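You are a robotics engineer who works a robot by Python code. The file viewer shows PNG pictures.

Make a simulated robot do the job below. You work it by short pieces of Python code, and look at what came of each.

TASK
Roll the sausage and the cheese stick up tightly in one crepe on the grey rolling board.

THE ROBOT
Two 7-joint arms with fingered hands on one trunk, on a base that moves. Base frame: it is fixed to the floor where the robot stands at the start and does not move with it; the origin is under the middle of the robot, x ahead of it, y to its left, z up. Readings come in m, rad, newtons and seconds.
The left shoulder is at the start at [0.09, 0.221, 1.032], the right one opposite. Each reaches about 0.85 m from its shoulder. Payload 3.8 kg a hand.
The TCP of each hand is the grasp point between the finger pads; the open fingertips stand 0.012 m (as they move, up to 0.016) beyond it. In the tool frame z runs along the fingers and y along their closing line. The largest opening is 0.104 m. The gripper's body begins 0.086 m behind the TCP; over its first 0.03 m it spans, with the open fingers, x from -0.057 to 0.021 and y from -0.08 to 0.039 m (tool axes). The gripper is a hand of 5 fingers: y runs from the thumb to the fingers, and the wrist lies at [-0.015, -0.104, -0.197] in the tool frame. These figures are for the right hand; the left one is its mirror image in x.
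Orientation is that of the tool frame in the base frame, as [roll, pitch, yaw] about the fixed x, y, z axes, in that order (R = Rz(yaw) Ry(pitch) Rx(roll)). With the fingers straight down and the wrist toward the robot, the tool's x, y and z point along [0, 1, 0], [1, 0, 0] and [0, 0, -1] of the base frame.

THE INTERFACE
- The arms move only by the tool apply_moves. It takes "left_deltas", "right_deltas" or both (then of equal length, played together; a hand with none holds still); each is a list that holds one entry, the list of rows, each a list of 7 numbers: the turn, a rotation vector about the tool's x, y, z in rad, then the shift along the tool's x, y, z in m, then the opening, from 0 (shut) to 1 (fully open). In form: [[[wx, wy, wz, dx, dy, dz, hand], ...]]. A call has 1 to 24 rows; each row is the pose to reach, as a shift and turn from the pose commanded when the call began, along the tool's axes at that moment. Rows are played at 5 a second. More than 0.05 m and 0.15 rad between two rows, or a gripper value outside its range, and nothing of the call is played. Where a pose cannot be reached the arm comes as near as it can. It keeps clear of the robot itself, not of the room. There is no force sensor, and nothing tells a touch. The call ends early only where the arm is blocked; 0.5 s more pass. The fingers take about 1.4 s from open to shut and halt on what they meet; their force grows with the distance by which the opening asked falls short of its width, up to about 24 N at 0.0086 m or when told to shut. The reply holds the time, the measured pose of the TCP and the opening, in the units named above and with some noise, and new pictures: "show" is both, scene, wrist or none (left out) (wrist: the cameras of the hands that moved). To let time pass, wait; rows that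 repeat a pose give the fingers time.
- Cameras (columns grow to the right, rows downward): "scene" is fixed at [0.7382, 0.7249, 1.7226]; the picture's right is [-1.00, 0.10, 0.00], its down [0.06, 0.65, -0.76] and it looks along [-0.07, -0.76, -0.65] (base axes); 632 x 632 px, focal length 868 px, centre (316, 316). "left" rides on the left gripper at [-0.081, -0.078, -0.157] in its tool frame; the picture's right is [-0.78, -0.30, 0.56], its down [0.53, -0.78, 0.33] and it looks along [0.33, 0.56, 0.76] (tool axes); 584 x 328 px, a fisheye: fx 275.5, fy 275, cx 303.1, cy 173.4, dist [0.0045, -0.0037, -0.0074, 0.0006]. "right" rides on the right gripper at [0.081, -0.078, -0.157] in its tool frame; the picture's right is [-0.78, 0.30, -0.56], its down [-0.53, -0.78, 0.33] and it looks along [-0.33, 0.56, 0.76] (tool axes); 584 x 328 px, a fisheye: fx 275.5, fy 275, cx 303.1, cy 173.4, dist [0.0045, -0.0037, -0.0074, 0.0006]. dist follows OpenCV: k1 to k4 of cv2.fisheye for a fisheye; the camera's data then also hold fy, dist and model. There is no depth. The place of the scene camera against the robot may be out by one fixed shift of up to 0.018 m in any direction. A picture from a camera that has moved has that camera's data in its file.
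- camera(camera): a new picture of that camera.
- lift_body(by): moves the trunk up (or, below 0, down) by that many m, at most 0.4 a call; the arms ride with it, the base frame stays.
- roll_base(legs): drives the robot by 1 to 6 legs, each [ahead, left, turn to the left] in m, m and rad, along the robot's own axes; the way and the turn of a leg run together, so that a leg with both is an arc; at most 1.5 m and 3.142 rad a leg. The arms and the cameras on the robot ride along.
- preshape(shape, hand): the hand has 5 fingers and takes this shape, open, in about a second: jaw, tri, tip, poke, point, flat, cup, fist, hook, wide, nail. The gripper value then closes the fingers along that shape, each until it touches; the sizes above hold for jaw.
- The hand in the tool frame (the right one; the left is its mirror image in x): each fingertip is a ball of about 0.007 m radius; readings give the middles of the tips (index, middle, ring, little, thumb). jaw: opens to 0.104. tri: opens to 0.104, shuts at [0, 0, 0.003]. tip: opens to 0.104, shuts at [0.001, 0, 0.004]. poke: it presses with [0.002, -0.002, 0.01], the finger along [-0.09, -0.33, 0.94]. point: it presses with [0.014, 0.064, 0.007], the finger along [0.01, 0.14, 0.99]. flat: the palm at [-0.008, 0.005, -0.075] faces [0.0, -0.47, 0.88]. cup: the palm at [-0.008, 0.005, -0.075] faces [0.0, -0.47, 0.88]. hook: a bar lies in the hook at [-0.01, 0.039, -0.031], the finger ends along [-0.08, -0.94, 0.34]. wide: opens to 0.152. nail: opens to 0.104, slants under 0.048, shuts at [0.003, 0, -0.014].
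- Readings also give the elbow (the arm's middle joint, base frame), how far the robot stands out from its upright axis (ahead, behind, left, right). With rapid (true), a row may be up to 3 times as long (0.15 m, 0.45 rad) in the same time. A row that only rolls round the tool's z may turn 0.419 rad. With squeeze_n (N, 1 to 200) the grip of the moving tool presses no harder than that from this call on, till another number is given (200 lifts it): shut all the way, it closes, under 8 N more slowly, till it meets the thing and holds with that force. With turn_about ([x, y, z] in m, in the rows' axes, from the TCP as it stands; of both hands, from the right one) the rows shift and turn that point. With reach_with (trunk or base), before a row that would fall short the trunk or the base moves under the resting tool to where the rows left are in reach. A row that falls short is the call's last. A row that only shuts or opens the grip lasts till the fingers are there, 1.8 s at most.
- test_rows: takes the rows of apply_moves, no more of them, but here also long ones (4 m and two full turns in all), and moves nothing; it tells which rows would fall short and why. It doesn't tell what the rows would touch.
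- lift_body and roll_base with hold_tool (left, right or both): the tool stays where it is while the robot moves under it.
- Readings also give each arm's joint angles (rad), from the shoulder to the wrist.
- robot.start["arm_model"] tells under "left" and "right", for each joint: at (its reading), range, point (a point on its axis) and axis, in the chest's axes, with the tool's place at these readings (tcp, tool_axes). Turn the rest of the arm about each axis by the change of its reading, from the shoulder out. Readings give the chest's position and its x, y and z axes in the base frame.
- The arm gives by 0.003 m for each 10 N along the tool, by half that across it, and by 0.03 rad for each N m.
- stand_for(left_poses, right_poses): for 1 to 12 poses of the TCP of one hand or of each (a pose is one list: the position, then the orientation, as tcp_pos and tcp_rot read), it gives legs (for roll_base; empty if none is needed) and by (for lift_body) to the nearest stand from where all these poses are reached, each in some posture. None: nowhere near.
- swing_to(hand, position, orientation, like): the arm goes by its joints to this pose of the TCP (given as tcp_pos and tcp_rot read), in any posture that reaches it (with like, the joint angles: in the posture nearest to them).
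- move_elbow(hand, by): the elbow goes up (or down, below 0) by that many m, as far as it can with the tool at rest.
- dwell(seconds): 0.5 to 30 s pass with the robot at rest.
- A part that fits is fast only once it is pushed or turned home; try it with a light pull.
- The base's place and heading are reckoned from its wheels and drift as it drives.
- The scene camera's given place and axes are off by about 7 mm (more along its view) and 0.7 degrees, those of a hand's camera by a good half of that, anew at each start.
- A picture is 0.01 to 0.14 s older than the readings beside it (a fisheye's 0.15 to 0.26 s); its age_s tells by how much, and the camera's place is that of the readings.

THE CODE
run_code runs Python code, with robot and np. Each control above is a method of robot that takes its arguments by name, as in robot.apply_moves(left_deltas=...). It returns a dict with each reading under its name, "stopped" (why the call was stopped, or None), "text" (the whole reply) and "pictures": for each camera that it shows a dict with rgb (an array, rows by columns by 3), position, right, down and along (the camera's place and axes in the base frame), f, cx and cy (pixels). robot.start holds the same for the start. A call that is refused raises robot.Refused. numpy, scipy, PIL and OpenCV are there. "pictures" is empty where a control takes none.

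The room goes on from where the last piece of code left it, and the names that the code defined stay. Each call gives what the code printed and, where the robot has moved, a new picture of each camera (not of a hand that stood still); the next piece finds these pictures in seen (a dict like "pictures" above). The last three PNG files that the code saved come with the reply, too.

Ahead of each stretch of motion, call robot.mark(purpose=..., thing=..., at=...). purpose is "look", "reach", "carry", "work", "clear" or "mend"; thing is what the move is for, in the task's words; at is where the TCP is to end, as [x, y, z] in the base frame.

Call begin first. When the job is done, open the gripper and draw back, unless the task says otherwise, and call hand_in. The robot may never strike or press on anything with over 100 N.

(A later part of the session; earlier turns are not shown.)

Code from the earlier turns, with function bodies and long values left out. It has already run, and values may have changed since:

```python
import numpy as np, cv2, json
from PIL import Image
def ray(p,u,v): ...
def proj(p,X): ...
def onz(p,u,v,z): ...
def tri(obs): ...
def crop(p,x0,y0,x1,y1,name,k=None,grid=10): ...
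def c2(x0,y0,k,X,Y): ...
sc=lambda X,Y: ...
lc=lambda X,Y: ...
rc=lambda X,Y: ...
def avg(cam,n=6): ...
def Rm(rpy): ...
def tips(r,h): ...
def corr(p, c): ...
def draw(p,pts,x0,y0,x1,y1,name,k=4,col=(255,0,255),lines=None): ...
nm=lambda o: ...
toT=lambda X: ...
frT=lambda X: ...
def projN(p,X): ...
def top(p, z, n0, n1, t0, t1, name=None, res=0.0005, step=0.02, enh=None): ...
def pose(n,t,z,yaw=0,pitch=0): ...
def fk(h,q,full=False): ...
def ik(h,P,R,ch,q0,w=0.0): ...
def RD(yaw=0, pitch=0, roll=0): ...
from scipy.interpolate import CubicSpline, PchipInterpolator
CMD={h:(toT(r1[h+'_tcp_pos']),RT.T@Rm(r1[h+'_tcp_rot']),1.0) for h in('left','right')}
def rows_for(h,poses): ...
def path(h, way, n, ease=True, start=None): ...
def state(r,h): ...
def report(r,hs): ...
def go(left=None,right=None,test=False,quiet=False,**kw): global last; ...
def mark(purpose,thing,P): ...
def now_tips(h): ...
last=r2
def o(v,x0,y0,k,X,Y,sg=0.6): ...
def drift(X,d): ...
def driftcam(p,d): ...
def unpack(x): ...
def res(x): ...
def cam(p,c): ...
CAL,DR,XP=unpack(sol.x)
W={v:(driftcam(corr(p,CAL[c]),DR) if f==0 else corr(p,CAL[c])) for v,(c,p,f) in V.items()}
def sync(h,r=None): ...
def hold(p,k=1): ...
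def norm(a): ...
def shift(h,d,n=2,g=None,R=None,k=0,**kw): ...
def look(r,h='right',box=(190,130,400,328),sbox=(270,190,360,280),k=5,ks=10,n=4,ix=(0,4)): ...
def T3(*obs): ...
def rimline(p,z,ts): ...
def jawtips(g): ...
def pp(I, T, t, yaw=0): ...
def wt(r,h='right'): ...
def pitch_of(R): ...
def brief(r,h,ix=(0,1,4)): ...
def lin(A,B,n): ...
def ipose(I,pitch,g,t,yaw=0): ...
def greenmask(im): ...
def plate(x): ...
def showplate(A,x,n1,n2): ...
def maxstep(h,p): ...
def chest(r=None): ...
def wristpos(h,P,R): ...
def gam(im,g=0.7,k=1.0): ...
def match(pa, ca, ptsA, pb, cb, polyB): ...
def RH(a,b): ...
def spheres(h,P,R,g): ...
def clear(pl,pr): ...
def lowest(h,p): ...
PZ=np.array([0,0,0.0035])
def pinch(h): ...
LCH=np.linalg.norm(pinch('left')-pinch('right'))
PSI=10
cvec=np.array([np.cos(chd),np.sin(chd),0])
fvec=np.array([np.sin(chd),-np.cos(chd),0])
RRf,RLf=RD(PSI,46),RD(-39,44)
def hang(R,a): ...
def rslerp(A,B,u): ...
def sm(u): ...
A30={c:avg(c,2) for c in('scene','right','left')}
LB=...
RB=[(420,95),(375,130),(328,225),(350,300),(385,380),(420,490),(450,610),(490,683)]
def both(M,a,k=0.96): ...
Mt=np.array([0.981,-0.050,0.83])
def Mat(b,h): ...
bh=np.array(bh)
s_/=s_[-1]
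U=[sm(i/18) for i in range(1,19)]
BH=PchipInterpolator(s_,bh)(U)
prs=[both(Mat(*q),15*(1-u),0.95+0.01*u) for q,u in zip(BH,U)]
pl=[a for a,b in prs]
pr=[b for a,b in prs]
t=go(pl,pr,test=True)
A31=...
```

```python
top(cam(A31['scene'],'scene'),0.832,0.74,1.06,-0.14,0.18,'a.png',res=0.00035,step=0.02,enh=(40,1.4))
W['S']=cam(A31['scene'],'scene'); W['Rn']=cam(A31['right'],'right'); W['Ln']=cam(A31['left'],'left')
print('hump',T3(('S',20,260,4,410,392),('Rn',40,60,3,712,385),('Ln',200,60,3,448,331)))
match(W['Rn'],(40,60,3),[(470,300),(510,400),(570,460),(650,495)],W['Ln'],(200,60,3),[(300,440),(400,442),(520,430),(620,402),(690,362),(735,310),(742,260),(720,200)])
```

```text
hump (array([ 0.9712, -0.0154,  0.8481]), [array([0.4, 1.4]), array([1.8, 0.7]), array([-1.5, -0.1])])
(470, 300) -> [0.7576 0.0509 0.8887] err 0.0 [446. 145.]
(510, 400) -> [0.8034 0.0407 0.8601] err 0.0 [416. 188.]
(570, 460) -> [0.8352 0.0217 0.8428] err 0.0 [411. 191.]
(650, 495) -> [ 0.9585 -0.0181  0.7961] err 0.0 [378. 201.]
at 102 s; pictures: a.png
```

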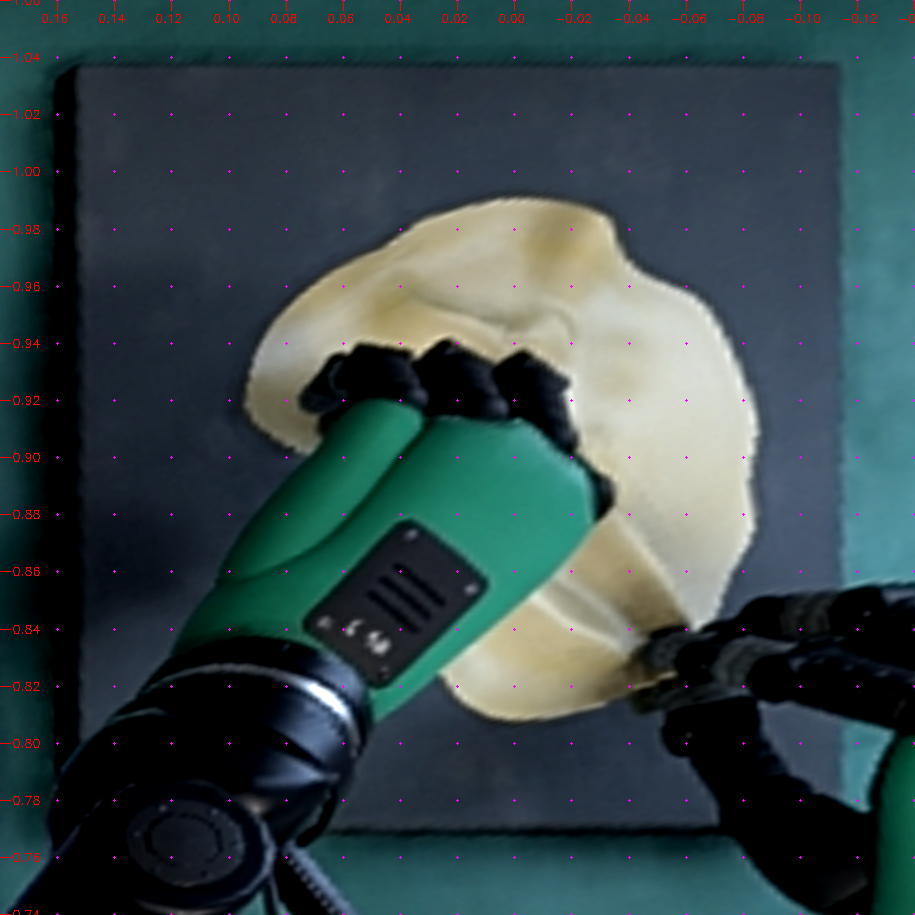

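```python
bh=np.array([(0.158,0.042),(0.176,0.028),(0.192,0.020),(0.205,0.0175)]); s_=np.r_[0,np.cumsum(np.linalg.norm(np.diff(bh,axis=0),axis=1))]; s_/=s_[-1]
U=[sm(i/8) for i in range(1,9)]; BH=PchipInterpolator(s_,bh)(U)
prs=[both(Mat(*q),0,0.96+0.025*u) for q,u in zip(BH,U)]
pl=[a for a,b in prs]; pr=[b for a,b in prs]
print(lowest('left',pl[-1]),lowest('right',pr[-1]),pr[-1][0],pl[-1][0])
t=go(pl,pr,test=True)
if 'every row is in reach' in t['text']:
    mark('carry','crepe',pr[-1][0])
    r=go(hold(pl,1),hold(pr,1))
    A32={c:avg(c,2) for c in('scene','right','left')}
    top(cam(A32['scene'],'scene'),0.832,0.74,1.06,-0.14,0.18,'a.png',res=0.00035,step=0.02,enh=(40,1.4))
    crop(gam(A32['right']['rgb']),40,60,380,328,'b.png',3)
    crop(gam(A32['left']['rgb']),200,60,540,328,'c.png',3)
```

```text
(0.834, 16) (0.834, 16) [0.7718 0.0036 0.8499] [0.8344 0.1087 0.85  ]
every row is in reach
left fingertips at the last pose, as now bent (base frame): [[0.836, -0.109, 0.854], [0.85, -0.1, 0.855], [0.86, -0.086, 0.854], [0.869, -0.071, 0.864], [0.833, -0.097, 0.846]]
right fingertips at the last pose, as now bent (base frame): [[0.756, -0.179, 0.85], [0.754, -0.198, 0.849], [0.748, -0.214, 0.85], [0.74, -0.228, 0.86], [0.748, -0.186, 0.842]]
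left TCP [0.8341 0.1091 0.8498] err mm [-0.3  0.4 -0.2] rot err [-0.002 -0.002  0.001] gap 0.009 q [0.522, 0.979, -0.817, 1.702, -0.098, 0.138, 1.051] elbow [0.4  0.4  1.01]
   tips [[-0.0059, 0.0091, 0.0031], [0.0111, 0.0104, 0.0035], [0.0265, 0.0048, 0.0001], [0.0431, 0.0068, -0.012], [-0.0015, -0.0051, 0.0005]]
right TCP [0.773  0.0037 0.8494] err mm [ 1.2  0.2 -0.5] rot err [ 0.002  0.001 -0.004] gap 0.0 q [0.459, 0.321, -1.103, 1.826, -0.899, -0.981, 1.353] elbow [ 0.41 -0.34  0.9 ]
   tips [[0.007, 0.004, 0.0039], [-0.0125, 0.0026, 0.0046], [-0.0279, -0.0005, 0.0006], [-0.0423, 0.0018, -0.0115], [-0.0007, -0.0069, 0.0038]]
t 104.6 stopped None chest [0.2442, -0.1127, 1.1702]
real s 9.3
b.png origin 40 60 k 3
c.png origin 200 60 k 3
at 105 s; pictures: scene, right, left, a.png, b.png, c.png
```

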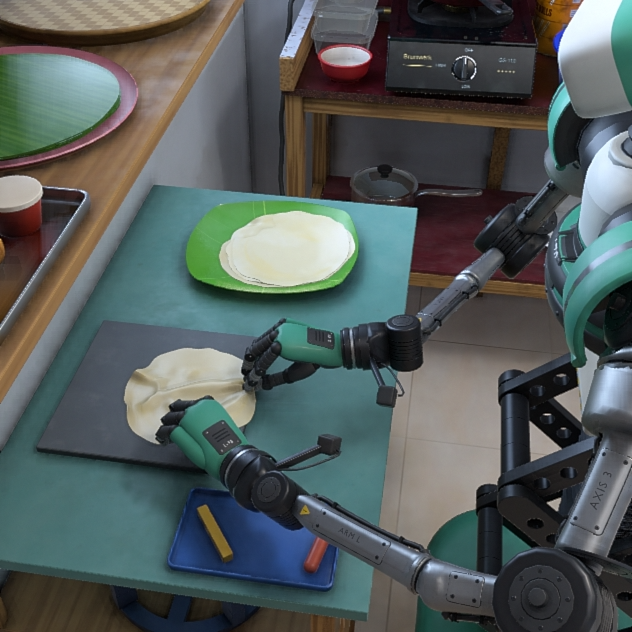

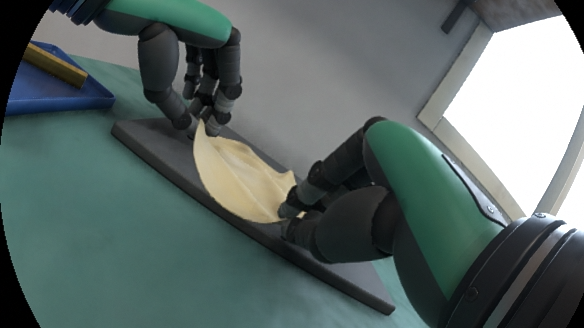

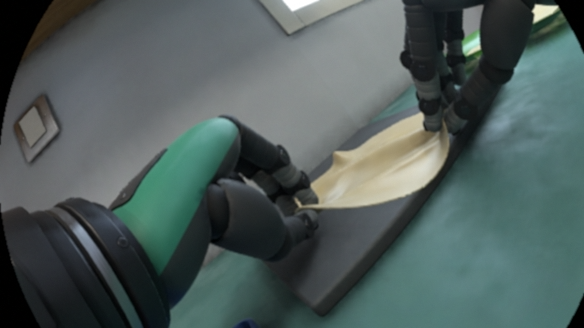

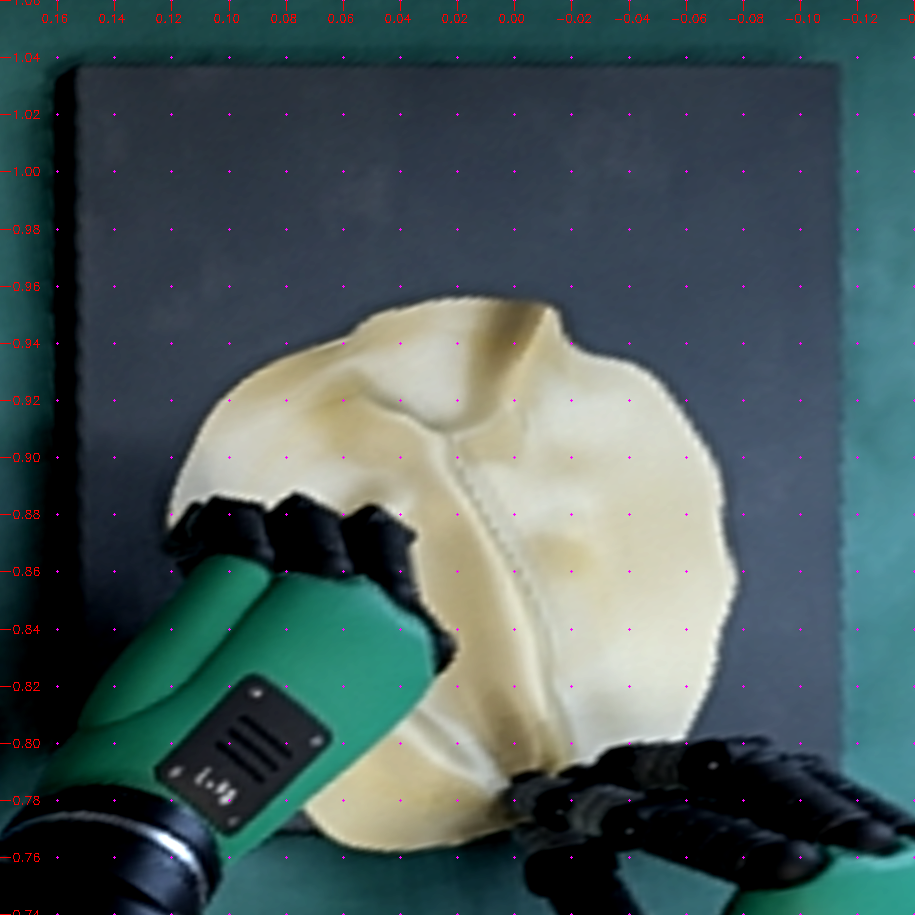

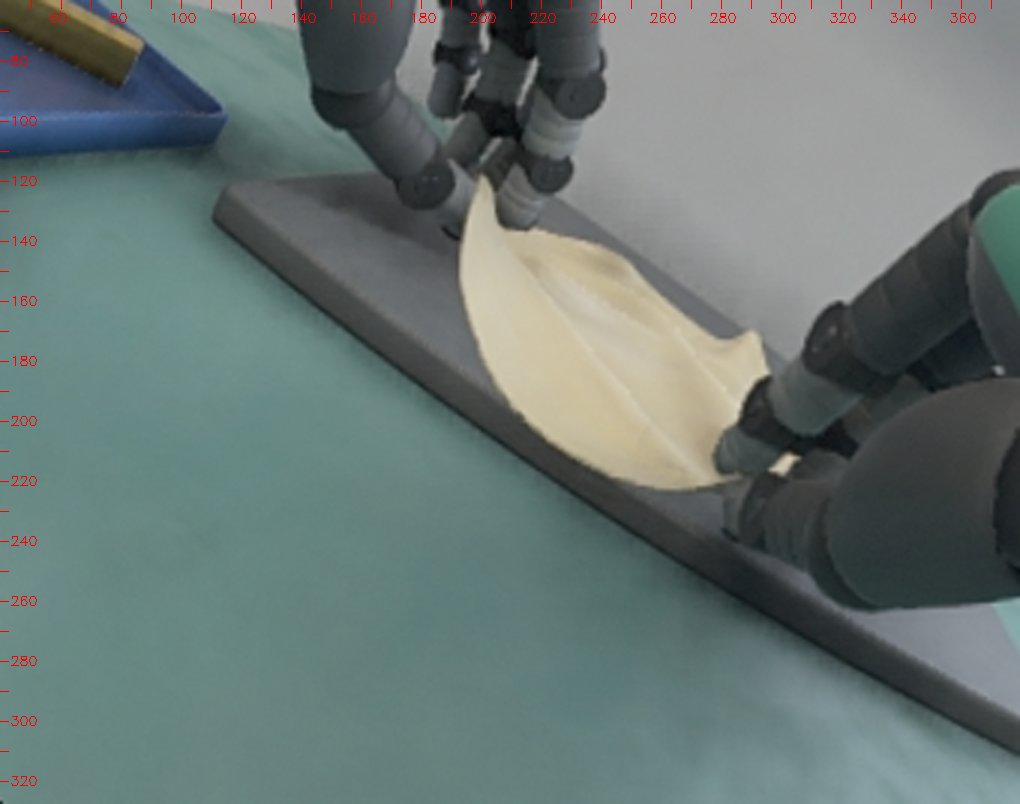

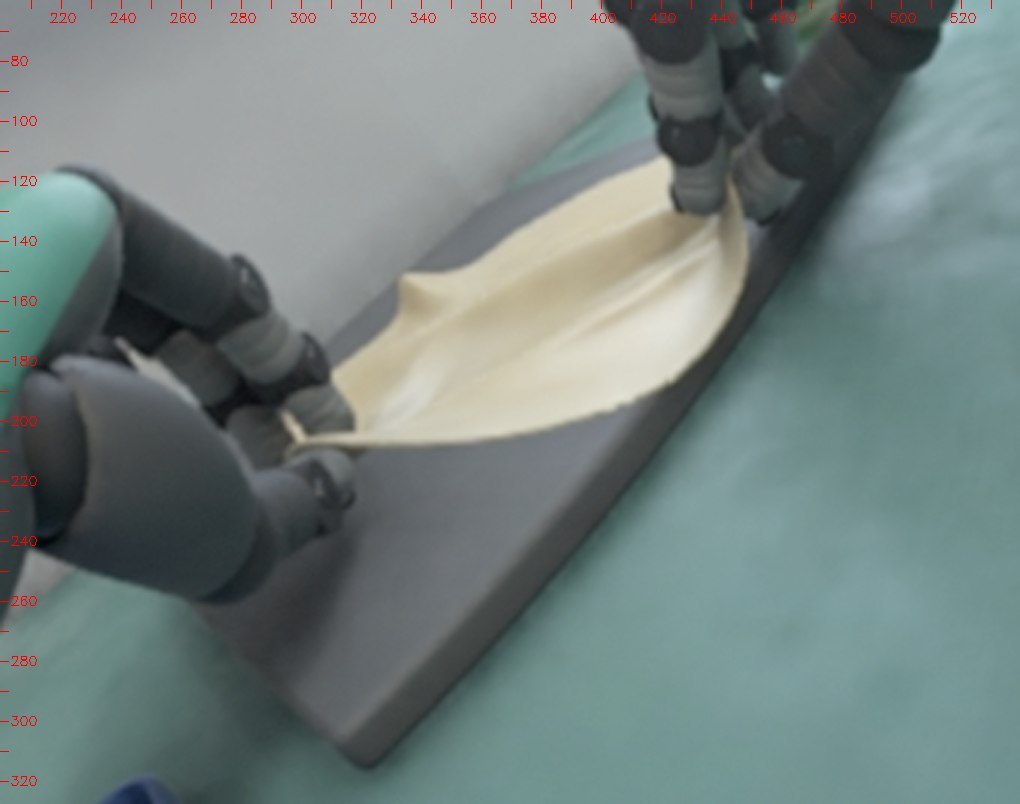

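```python
U_=np.array([np.cos(np.radians(PSI)),np.sin(np.radians(PSI)),0]); V_=np.array([-U_[1],U_[0],0])
pR=pinch('right'); print(pR)
for d in(0.054,0.069):
    for off in(0,0.015):
        for pit,roll in[(0,0),(-10,0),(-15,0),(-10,-10)]:
            P=pR+U_*d+V_*off; P[2]=0.846
            print(d,off,pit,roll,clear((P,RD(PSI,pit,roll),0.25),CMD['right']))
cC=np.mean([toT(XP[k]) for k in('cFR','cNR','cFL','cNL')],0); print(cC)
```

```text
[0.7743 0.004  0.8475]
0.054 0 0 0 (-0.002, 18, 2)
0.054 0 -10 0 (0.006, 18, 4)
0.054 0 -15 0 (0.01, 17, 2)
0.054 0 -10 -10 (0.005, 18, 4)
0.054 0.015 0 0 (-0.001, 18, 2)
0.054 0.015 -10 0 (0.006, 18, 4)
0.054 0.015 -15 0 (0.01, 17, 2)
0.054 0.015 -10 -10 (0.009, 17, 0)
0.069 0 0 0 (0.009, 18, 2)
0.069 0 -10 0 (0.019, 18, 2)
0.069 0 -15 0 (0.023, 17, 0)
0.069 0 -10 -10 (0.019, 18, 2)
0.069 0.015 0 0 (0.01, 18, 2)
0.069 0.015 -10 0 (0.02, 18, 2)
0.069 0.015 -15 0 (0.023, 17, 0)
0.069 0.015 -10 -10 (0.022, 17, 0)
[0.7673 0.2486 0.8374]
at 105 s; pictures: none, as the robot has not moved
```

```python
A={c:avg(c,6) for c in ('scene','left','right')}
crop(A['scene'],200,130,460,330,'a.png',5)
Image.fromarray(cv2.resize(A['left']['rgb'],None,fx=2,fy=2,interpolation=cv2.INTER_CUBIC)).save('b.png')
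Image.fromarray(cv2.resize(A['right']['rgb'],None,fx=2,fy=2,interpolation=cv2.INTER_CUBIC)).save('c.png')
```

```text
a.png origin 200 130 k 5
at 105 s; pictures: a.png, b.png, c.png
```

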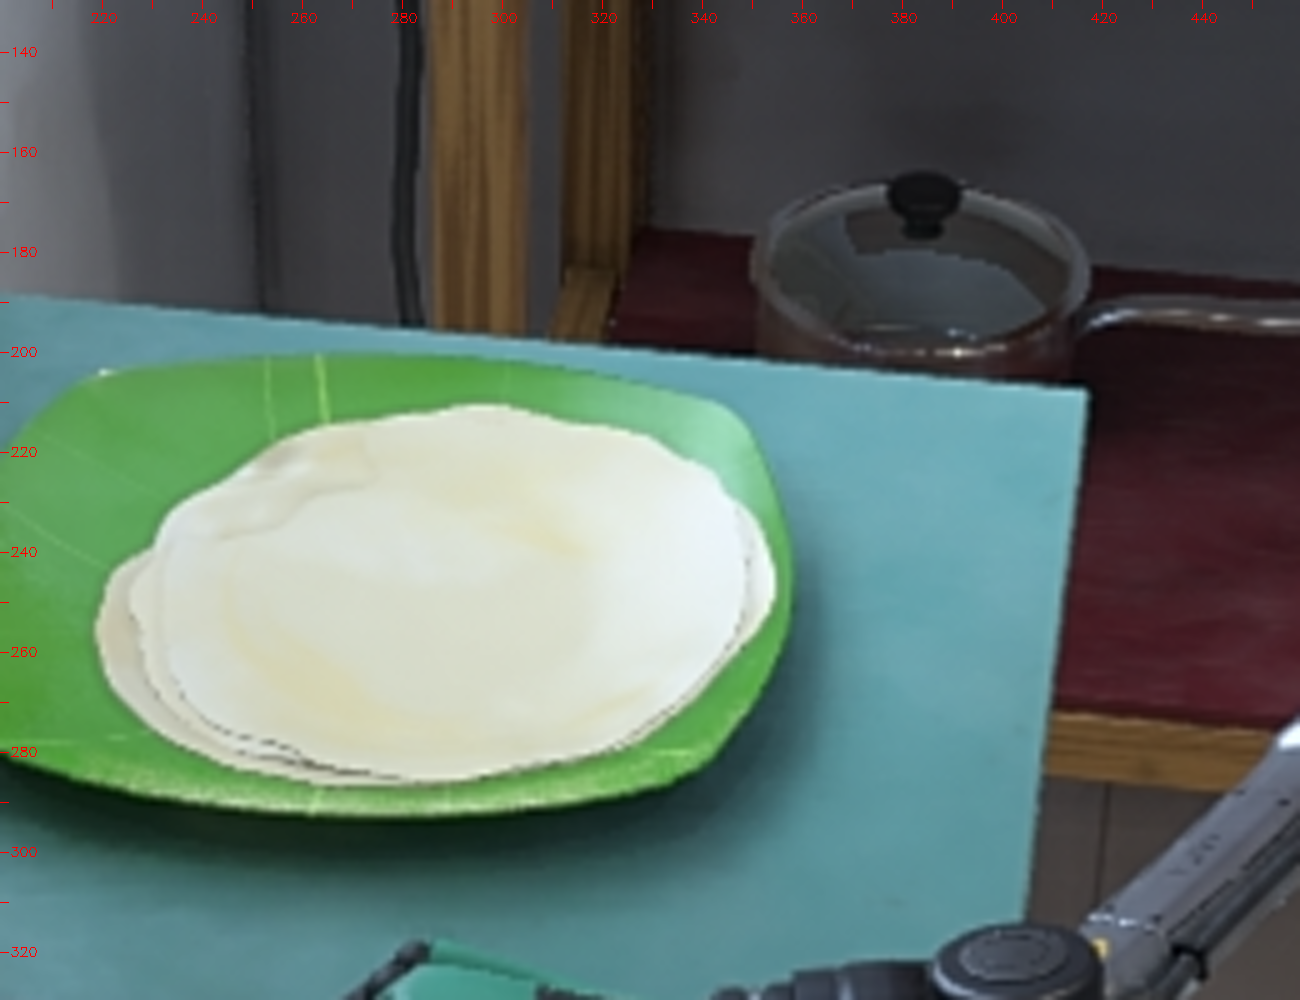

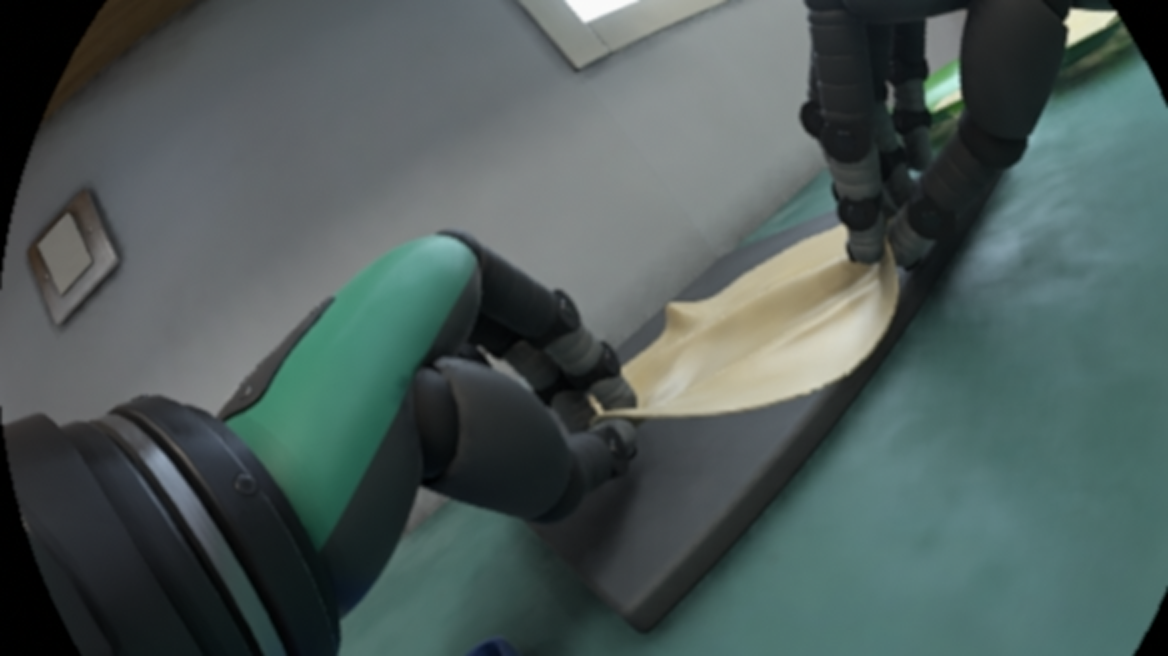

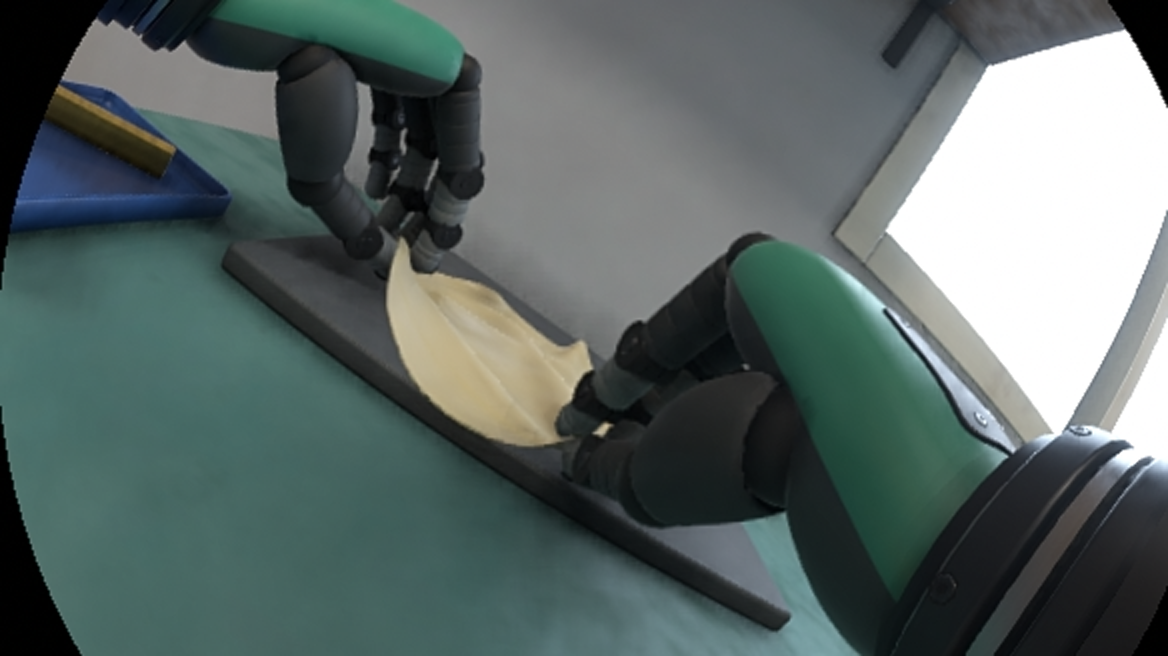

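```python
S=cam(A['scene'],'scene')
crop(A['scene'],140,320,520,620,'a.png',3,grid=20)
top(S,0.832,0.6,1.06,-0.14,0.32,'b.png',res=0.0005)
P,R,g=CMD['left']
hd=np.array([np.cos(np.radians(-39)),np.sin(np.radians(-39)),0])
p=[(P+[0,0,0.001],R,0.12)]*2
st=p[-1]
CH=np.array([0.7673,0.2486,0.8375])
p+=path('left',[(P-0.032*hd+[0,0,0.004],R,0.12),(P-0.05*hd+[0,0.02,0.035],RD(-25,35),0.2),(CH+[0,-0.02,0.07],RD(25,8),0.3),(CH+[0,0,0.04],RD(37.7,0),0.3)],18,start=st)
print(maxstep('left',p)); t=go(left=p,test=True)
for q in p[::2]: print(q[0],lowest('left',q),clear(q,CMD['right']),wristpos('left',*q[:2]))
```

```text
a.png origin 140 320 k 3
(np.float64(0.016406444178208333), 0.12391431648711797)
every row is in reach
left fingertips at the last pose, as now bent (base frame): [[0.815, 0.051, 0.874], [0.809, 0.067, 0.874], [0.799, 0.08, 0.877], [0.795, 0.096, 0.889], [0.8, 0.05, 0.876]]
[0.8344 0.1087 0.851 ] (0.831, 16) (0.065, 20, 20) [0.6793 0.2535 0.9205]
[0.8218 0.1179 0.8519] (0.832, 16) (0.067, 20, 20) [0.6667 0.2628 0.9213]
[0.8042 0.1383 0.8598] (0.839, 16) (0.07, 20, 20) [0.6434 0.2724 0.9371]
[0.7969 0.1568 0.8825] (0.862, 16) (0.07, 20, 20) [0.6251 0.2608 0.9801]
[0.7883 0.1751 0.8923] (0.872, 16) (0.076, 20, 20) [0.6117 0.2443 1.01  ]
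[0.7789 0.1921 0.8999] (0.881, 16) (0.091, 20, 20) [0.6071 0.224  1.0389]
[0.7714 0.2077 0.9051] (0.888, 16) (0.113, 20, 20) [0.6146 0.2044 1.064 ]
[0.7677 0.2224 0.9073] (0.892, 16) (0.125, 20, 9) [0.6328 0.1907 1.0824]
[0.7673 0.2357 0.9016] (0.889, 16) (0.131, 20, 9) [0.6543 0.1895 1.0886]
[0.7673 0.2455 0.8835] (0.872, 0) (0.132, 20, 9) [0.6706 0.1948 1.0782]
at 105 s; pictures: scene, a.png, b.png
```

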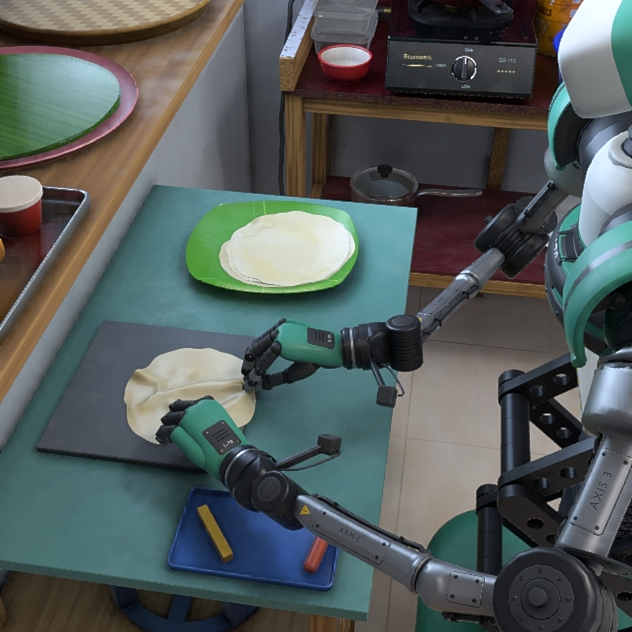

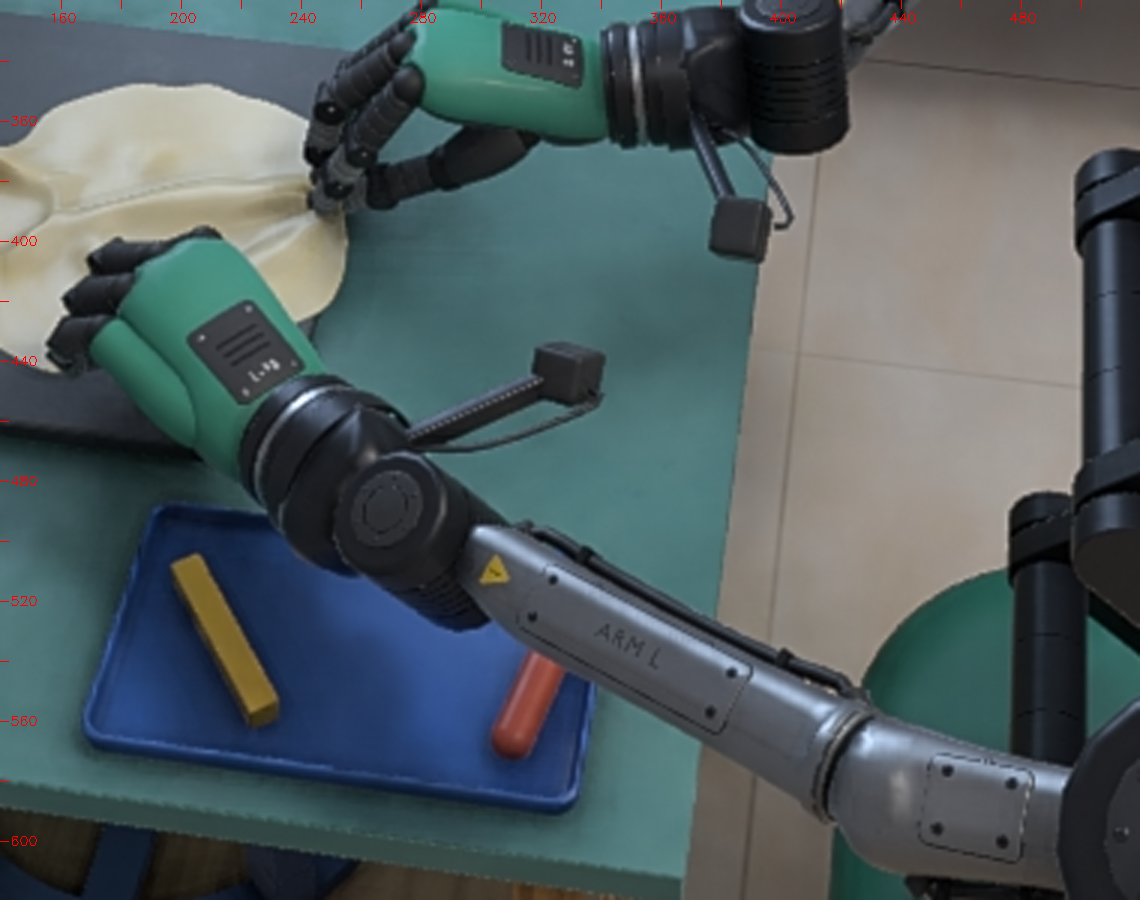

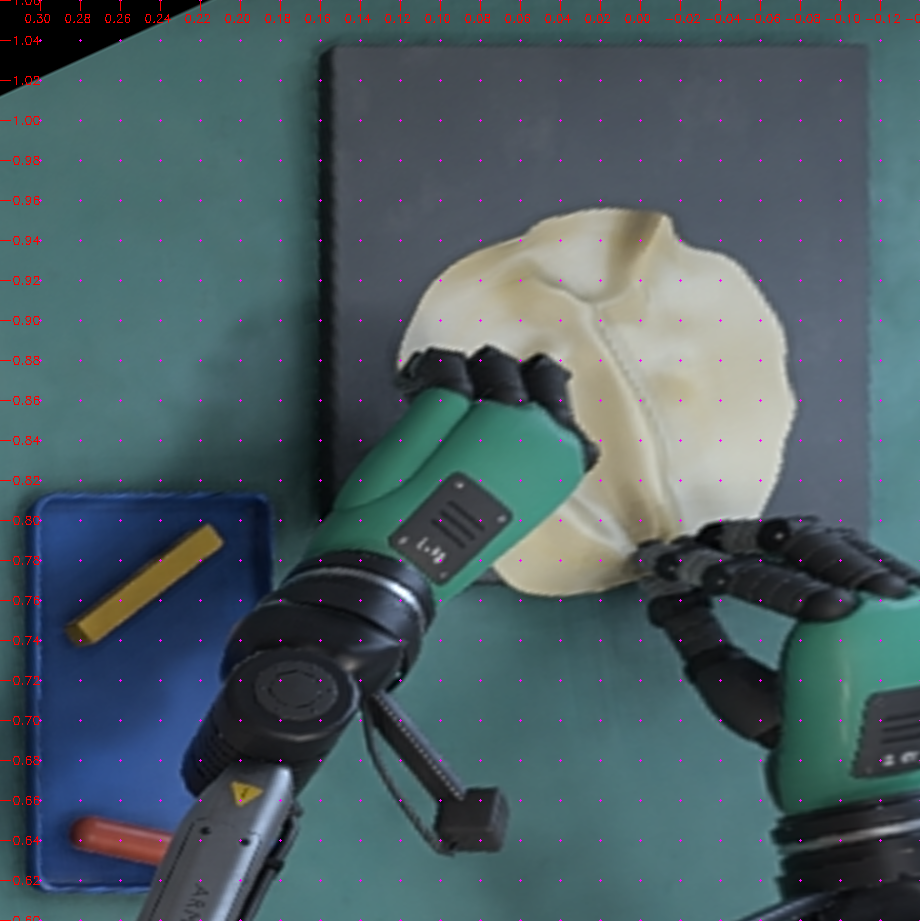

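```python
P,R,g=CMD['left']
mark('work','crepe',P+[0.001,0.008,-0.001])
P1=P+np.array([0.001,0.008,-0.001])
p=path('left',[(P1,R,0)],3,ease=False)
r=go(left=p,quiet=True)
mark('clear','crepe',P1-0.032*hd+[0,0,0.005])
p=[(P1+[0,0,0.002],R,0.12)]*2
p+=lin(p[-1],(P1-0.030*hd+[0,0,0.005],R,0.12),4)
r=go(left=p,quiet=True)
mark('reach','cheese stick',CH)
p=path('left',[(P1-0.045*hd+[0,0.02,0.035],RD(-25,35),0.2),(CH+[0,-0.02,0.06],RD(25,8),0.3),(CH+[0,0,0.03],RD(37.7,0),0.3)],15)
print(maxstep('left',p)); t=go(left=p,test=True)
if 'every row is in reach' in t['text']:
    r=go(left=hold(p,1))
    brief(r,'left')
```

```text
(np.float64(0.013761236335518793), 0.14025660906426385)
every row is in reach
left fingertips at the last pose, as now bent (base frame): [[0.819, 0.053, 0.863], [0.812, 0.068, 0.863], [0.807, 0.083, 0.867], [0.802, 0.099, 0.879], [0.791, 0.047, 0.864]]
left TCP [0.7668 0.2487 0.8662] err mm [-0.5  0.1 -1.3] rot err [-0.004 -0.001  0.002] gap 0.0294 q [0.679, 0.986, -0.705, 2.007, 0.468, -1.599, 1.363] elbow [0.42 0.4  1.03]
   tips [[-0.0052, 0.0232, 0.0034], [0.011, 0.0228, 0.0043], [0.0271, 0.0227, 0.0004], [0.0424, 0.0246, -0.0115], [-0.0013, -0.0237, 0.0027]]
t 110.7 stopped None chest [0.245, -0.1134, 1.172]
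real s 12.2
t 110.7 P [0.7668 0.2487 0.8662] err [-0.5  0.1 -1.3] pitch -0.1 g 0.300 gap 0.0294 
    tool [[-5.2, 23.2, 3.4], [11.0, 22.8, 4.3], [-1.3, -23.7, 2.7]] 
    world [[0.7883, 0.2588, 0.8628], [0.778, 0.2713, 0.8618], [0.7488, 0.2331, 0.8635]]
at 111 s; pictures: scene, left
```

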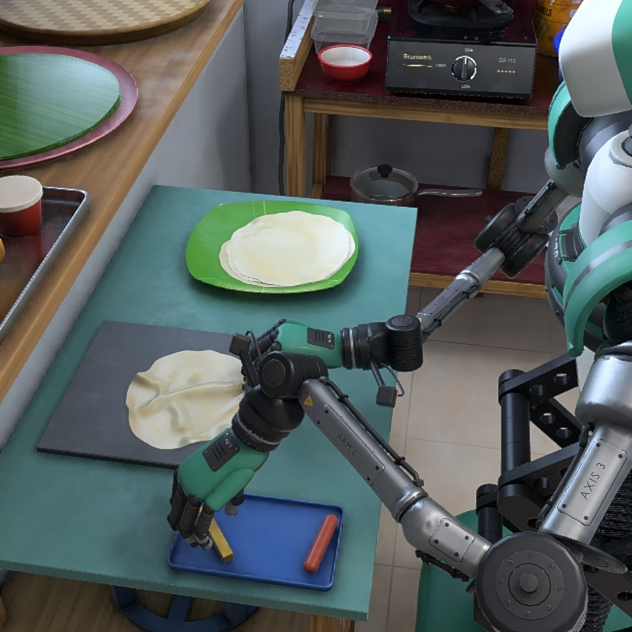

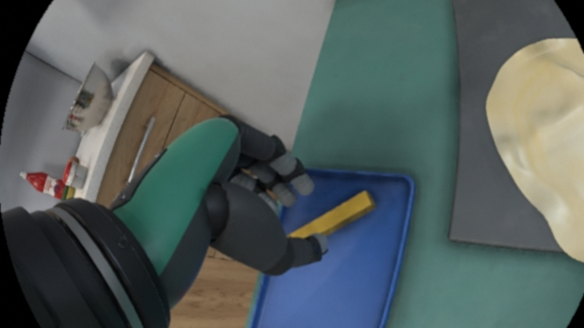

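```python
A={c:avg(c,6) for c in ('scene','left','right')}
S=cam(A['scene'],'scene');Lc=cam(A['left'],'left');Rc2=cam(A['right'],'right')
def box(c,yaw,L,w,z0,z1):
    a=np.array([np.cos(np.radians(yaw)),np.sin(np.radians(yaw)),0]); b=np.array([-a[1],a[0],0]); c=np.array([c[0],c[1],0])
    f=lambda z:[frT(c+a*w/2*i+b*L/2*j+[0,0,z]) for i,j in((1,1),(1,-1),(-1,-1),(-1,1),(1,1))]
    return [f(z0),f(z1)]
bx=box(CH,37.7,0.082,0.0126,0.8248,0.8374)
draw(Lc,tips(last,'left'),240,130,440,300,'a.png',6,lines=bx)
draw(S,tips(last,'left'),160,480,280,590,'b.png',8,lines=bx)
top(S,0.832,0.72,1.06,-0.14,0.18,'c.png',res=0.0004)
```

```text
a.png origin 240 130 k 6
b.png origin 160 480 k 8
at 111 s; pictures: a.png, b.png, c.png
```

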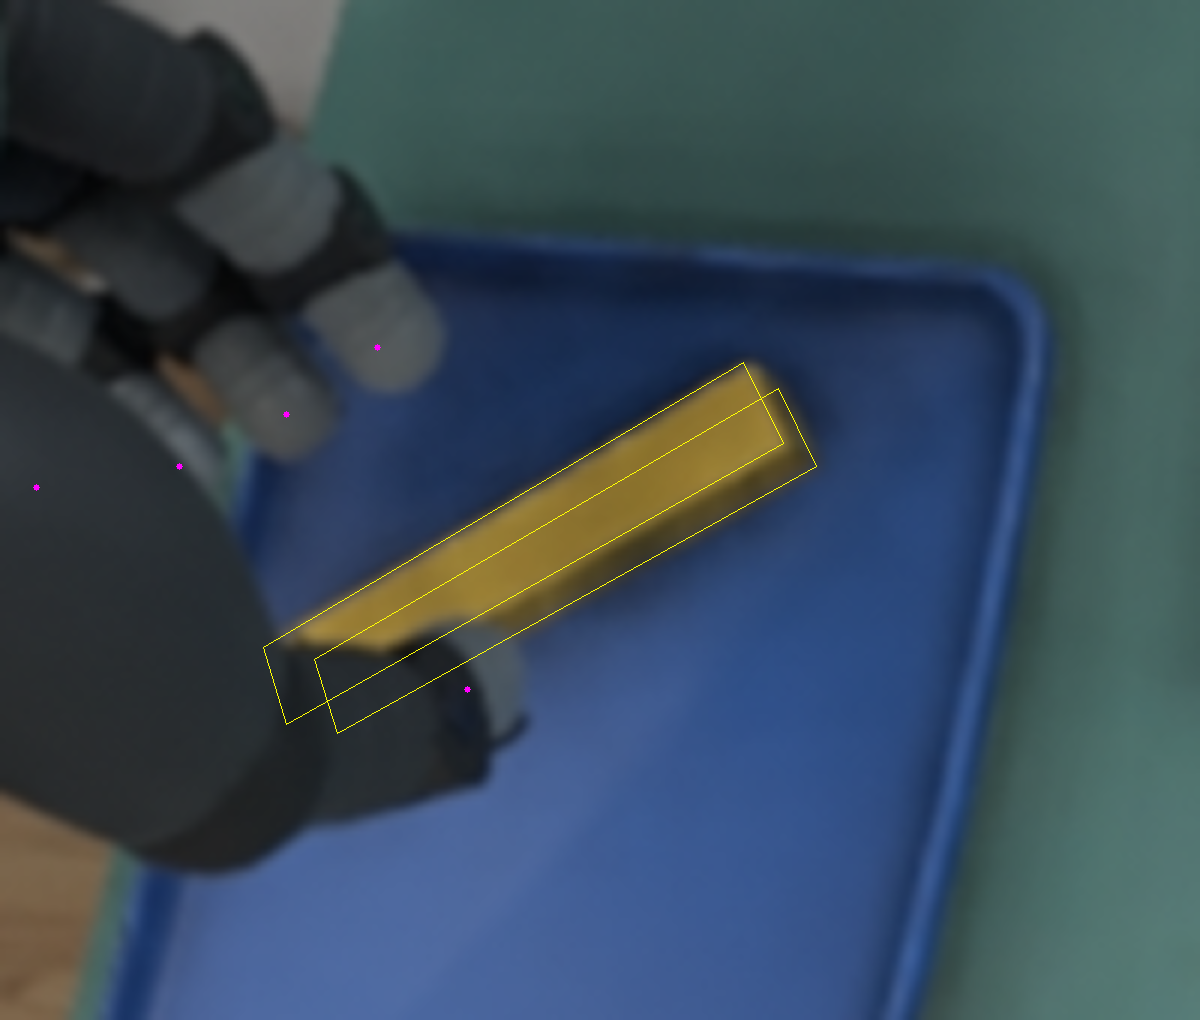

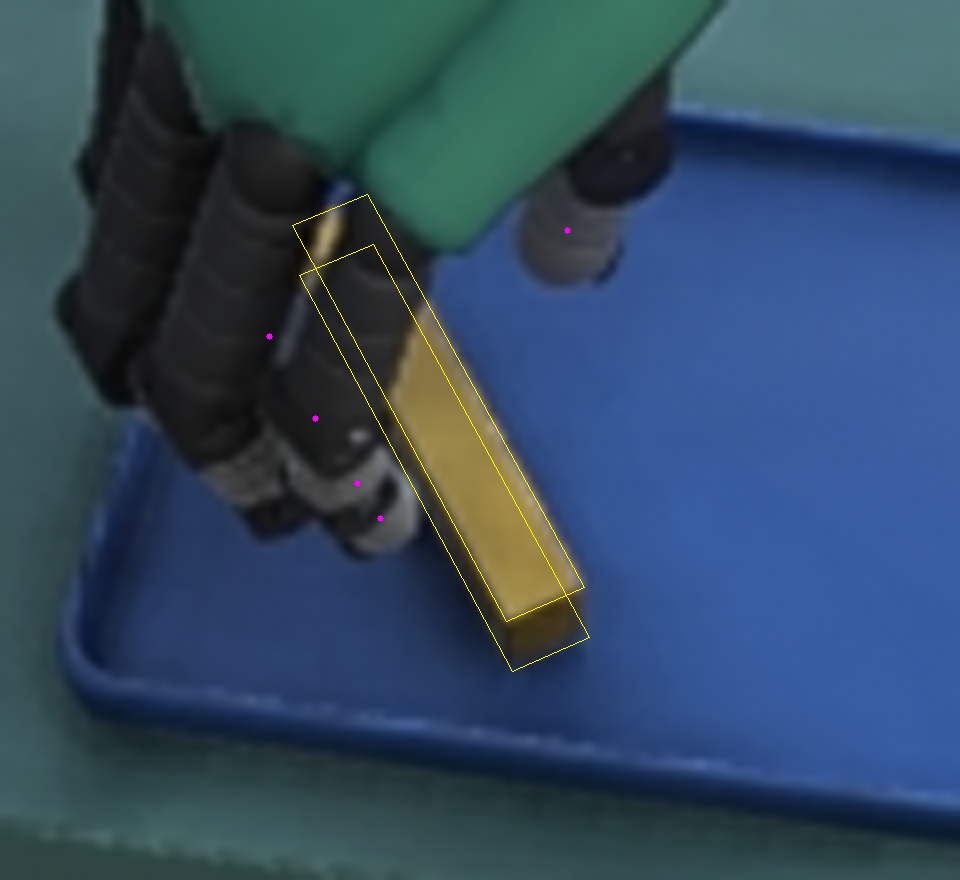

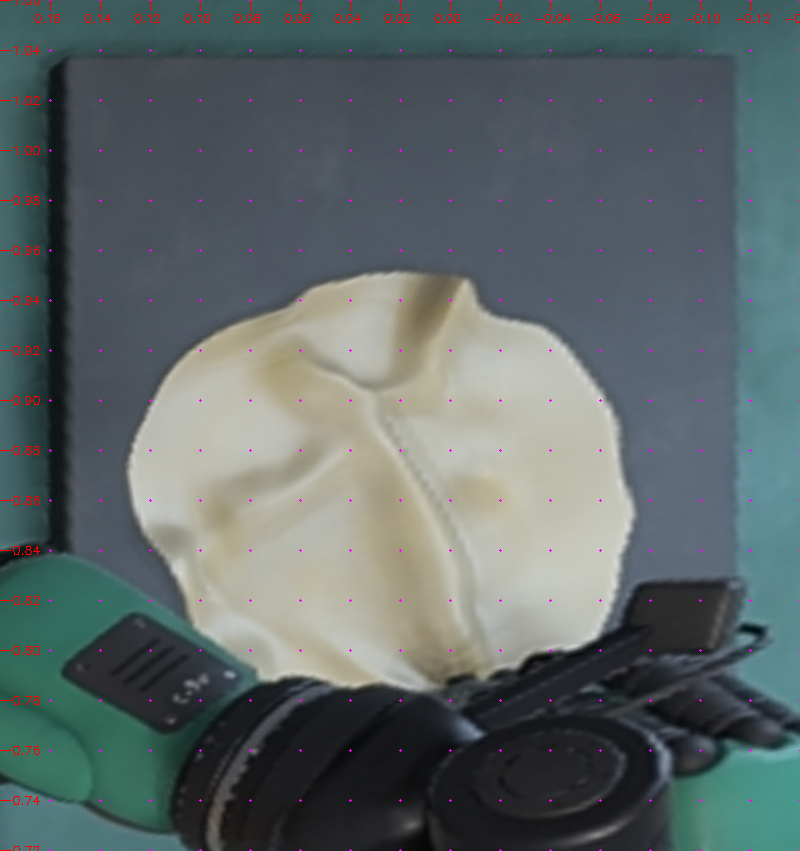

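```python
Rch=RD(37.7,0)
CHg=CH+np.array([0.0005,0.0005,0.0005])
p=path('left',[(CHg,Rch,0.22)],5)
r=go(left=hold(p,1),quiet=True); brief(r,'left')
r=go(left=[(CHg,Rch,0.0)],quiet=True,squeeze_n=5); brief(r,'left')
U_=np.array([np.cos(np.radians(10)),np.sin(np.radians(10)),0]);V_=np.array([-U_[1],U_[0],0])
CHp=pR+0.068*U_+0.007*V_; CHp[2]=0.8455
print(CHp)
mark('carry','cheese stick',CHp)
Rp=RD(10,-4)
p=path('left',[(CHg+[0.002,-0.003,0.02],Rch,0),(np.array([0.82,0.16,0.885]),RD(25,-2),0),(CHp+[0.004,0.025,0.035],RD(11,-4),0),(CHp+[0.001,0,0.016],Rp,0)],17)
print(maxstep('left',p)); t=go(left=p,test=True)
print([clear(q,CMD['right']) for q in p[8:]],clear((CHp,Rp,0.2),CMD['right']))
```

```text
t 112.1 P [0.7684 0.2501 0.8375] err [ 0.6  1.  -0.5] pitch -0.1 g 0.220 gap 0.0245 
    tool [[-5.7, 18.2, 3.0], [10.7, 18.8, 3.3], [0.6, -19.0, 2.6]] 
    world [[0.7862, 0.2567, 0.8345], [0.7767, 0.2701, 0.8341], [0.753, 0.2389, 0.8349]]
t 113.6 P [0.7676 0.2501 0.8374] err [-0.2  1.  -0.6] pitch -0.1 g 0.000 gap 0.0062 
    tool [[-5.7, 11.0, 4.9], [10.0, 9.1, 3.7], [-1.5, -14.1, 3.8]] 
    world [[0.7798, 0.2523, 0.8325], [0.7687, 0.2636, 0.8336], [0.7574, 0.2403, 0.8336]]
[0.8401 0.0227 0.8455]
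(np.float64(0.02481916798851491), 0.04672724960869492)
every row is in reach
left fingertips at the last pose, as now bent (base frame): [[0.831, -0.191, 0.856], [0.831, -0.174, 0.857], [0.831, -0.156, 0.86], [0.831, -0.141, 0.873], [0.807, -0.184, 0.86]]
[(0.099, 20, 9), (0.084, 18, 4), (0.069, 18, 4), (0.056, 18, 4), (0.046, 18, 4), (0.039, 18, 4), (0.031, 18, 4), (0.025, 18, 4), (0.022, 18, 4)] (0.013, 18, 2)
at 114 s; pictures: scene, left
```

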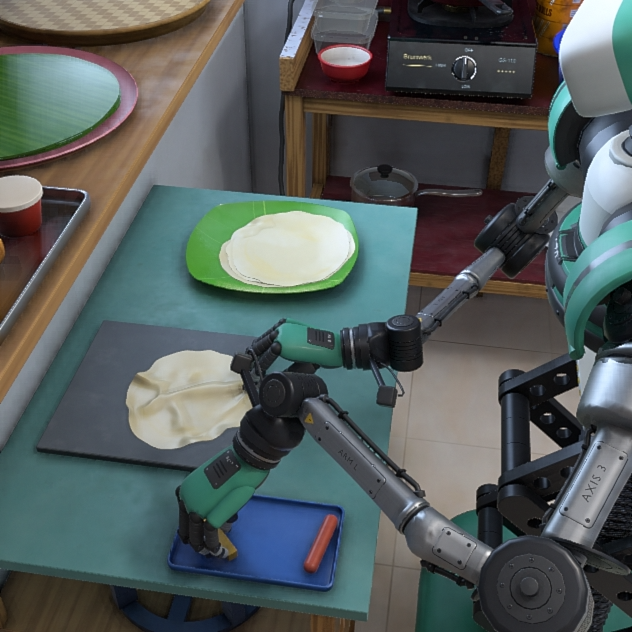

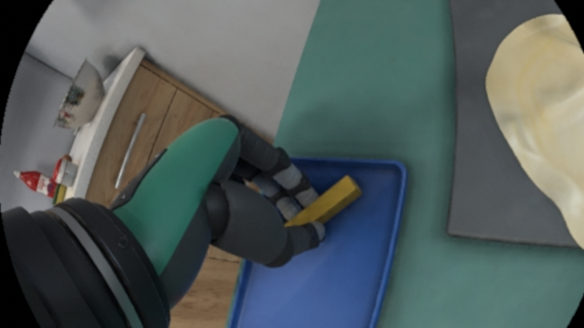

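```python
A={c:avg(c,6) for c in ('scene','left')}
S=cam(A['scene'],'scene');Lc=cam(A['left'],'left')
draw(Lc,tips(last,'left'),240,130,440,300,'a.png',6,lines=bx)
draw(S,tips(last,'left'),160,480,280,590,'b.png',8,lines=bx)
print(last['left_fingertips'])
```

```text
a.png origin 240 130 k 6
b.png origin 160 480 k 8
[[-0.0057, 0.011, 0.0049], [0.01, 0.0091, 0.0037], [0.0284, 0.0072, 0.0012], [0.044, 0.0052, -0.012], [-0.0015, -0.0141, 0.0038]]
at 114 s; pictures: a.png, b.png
```

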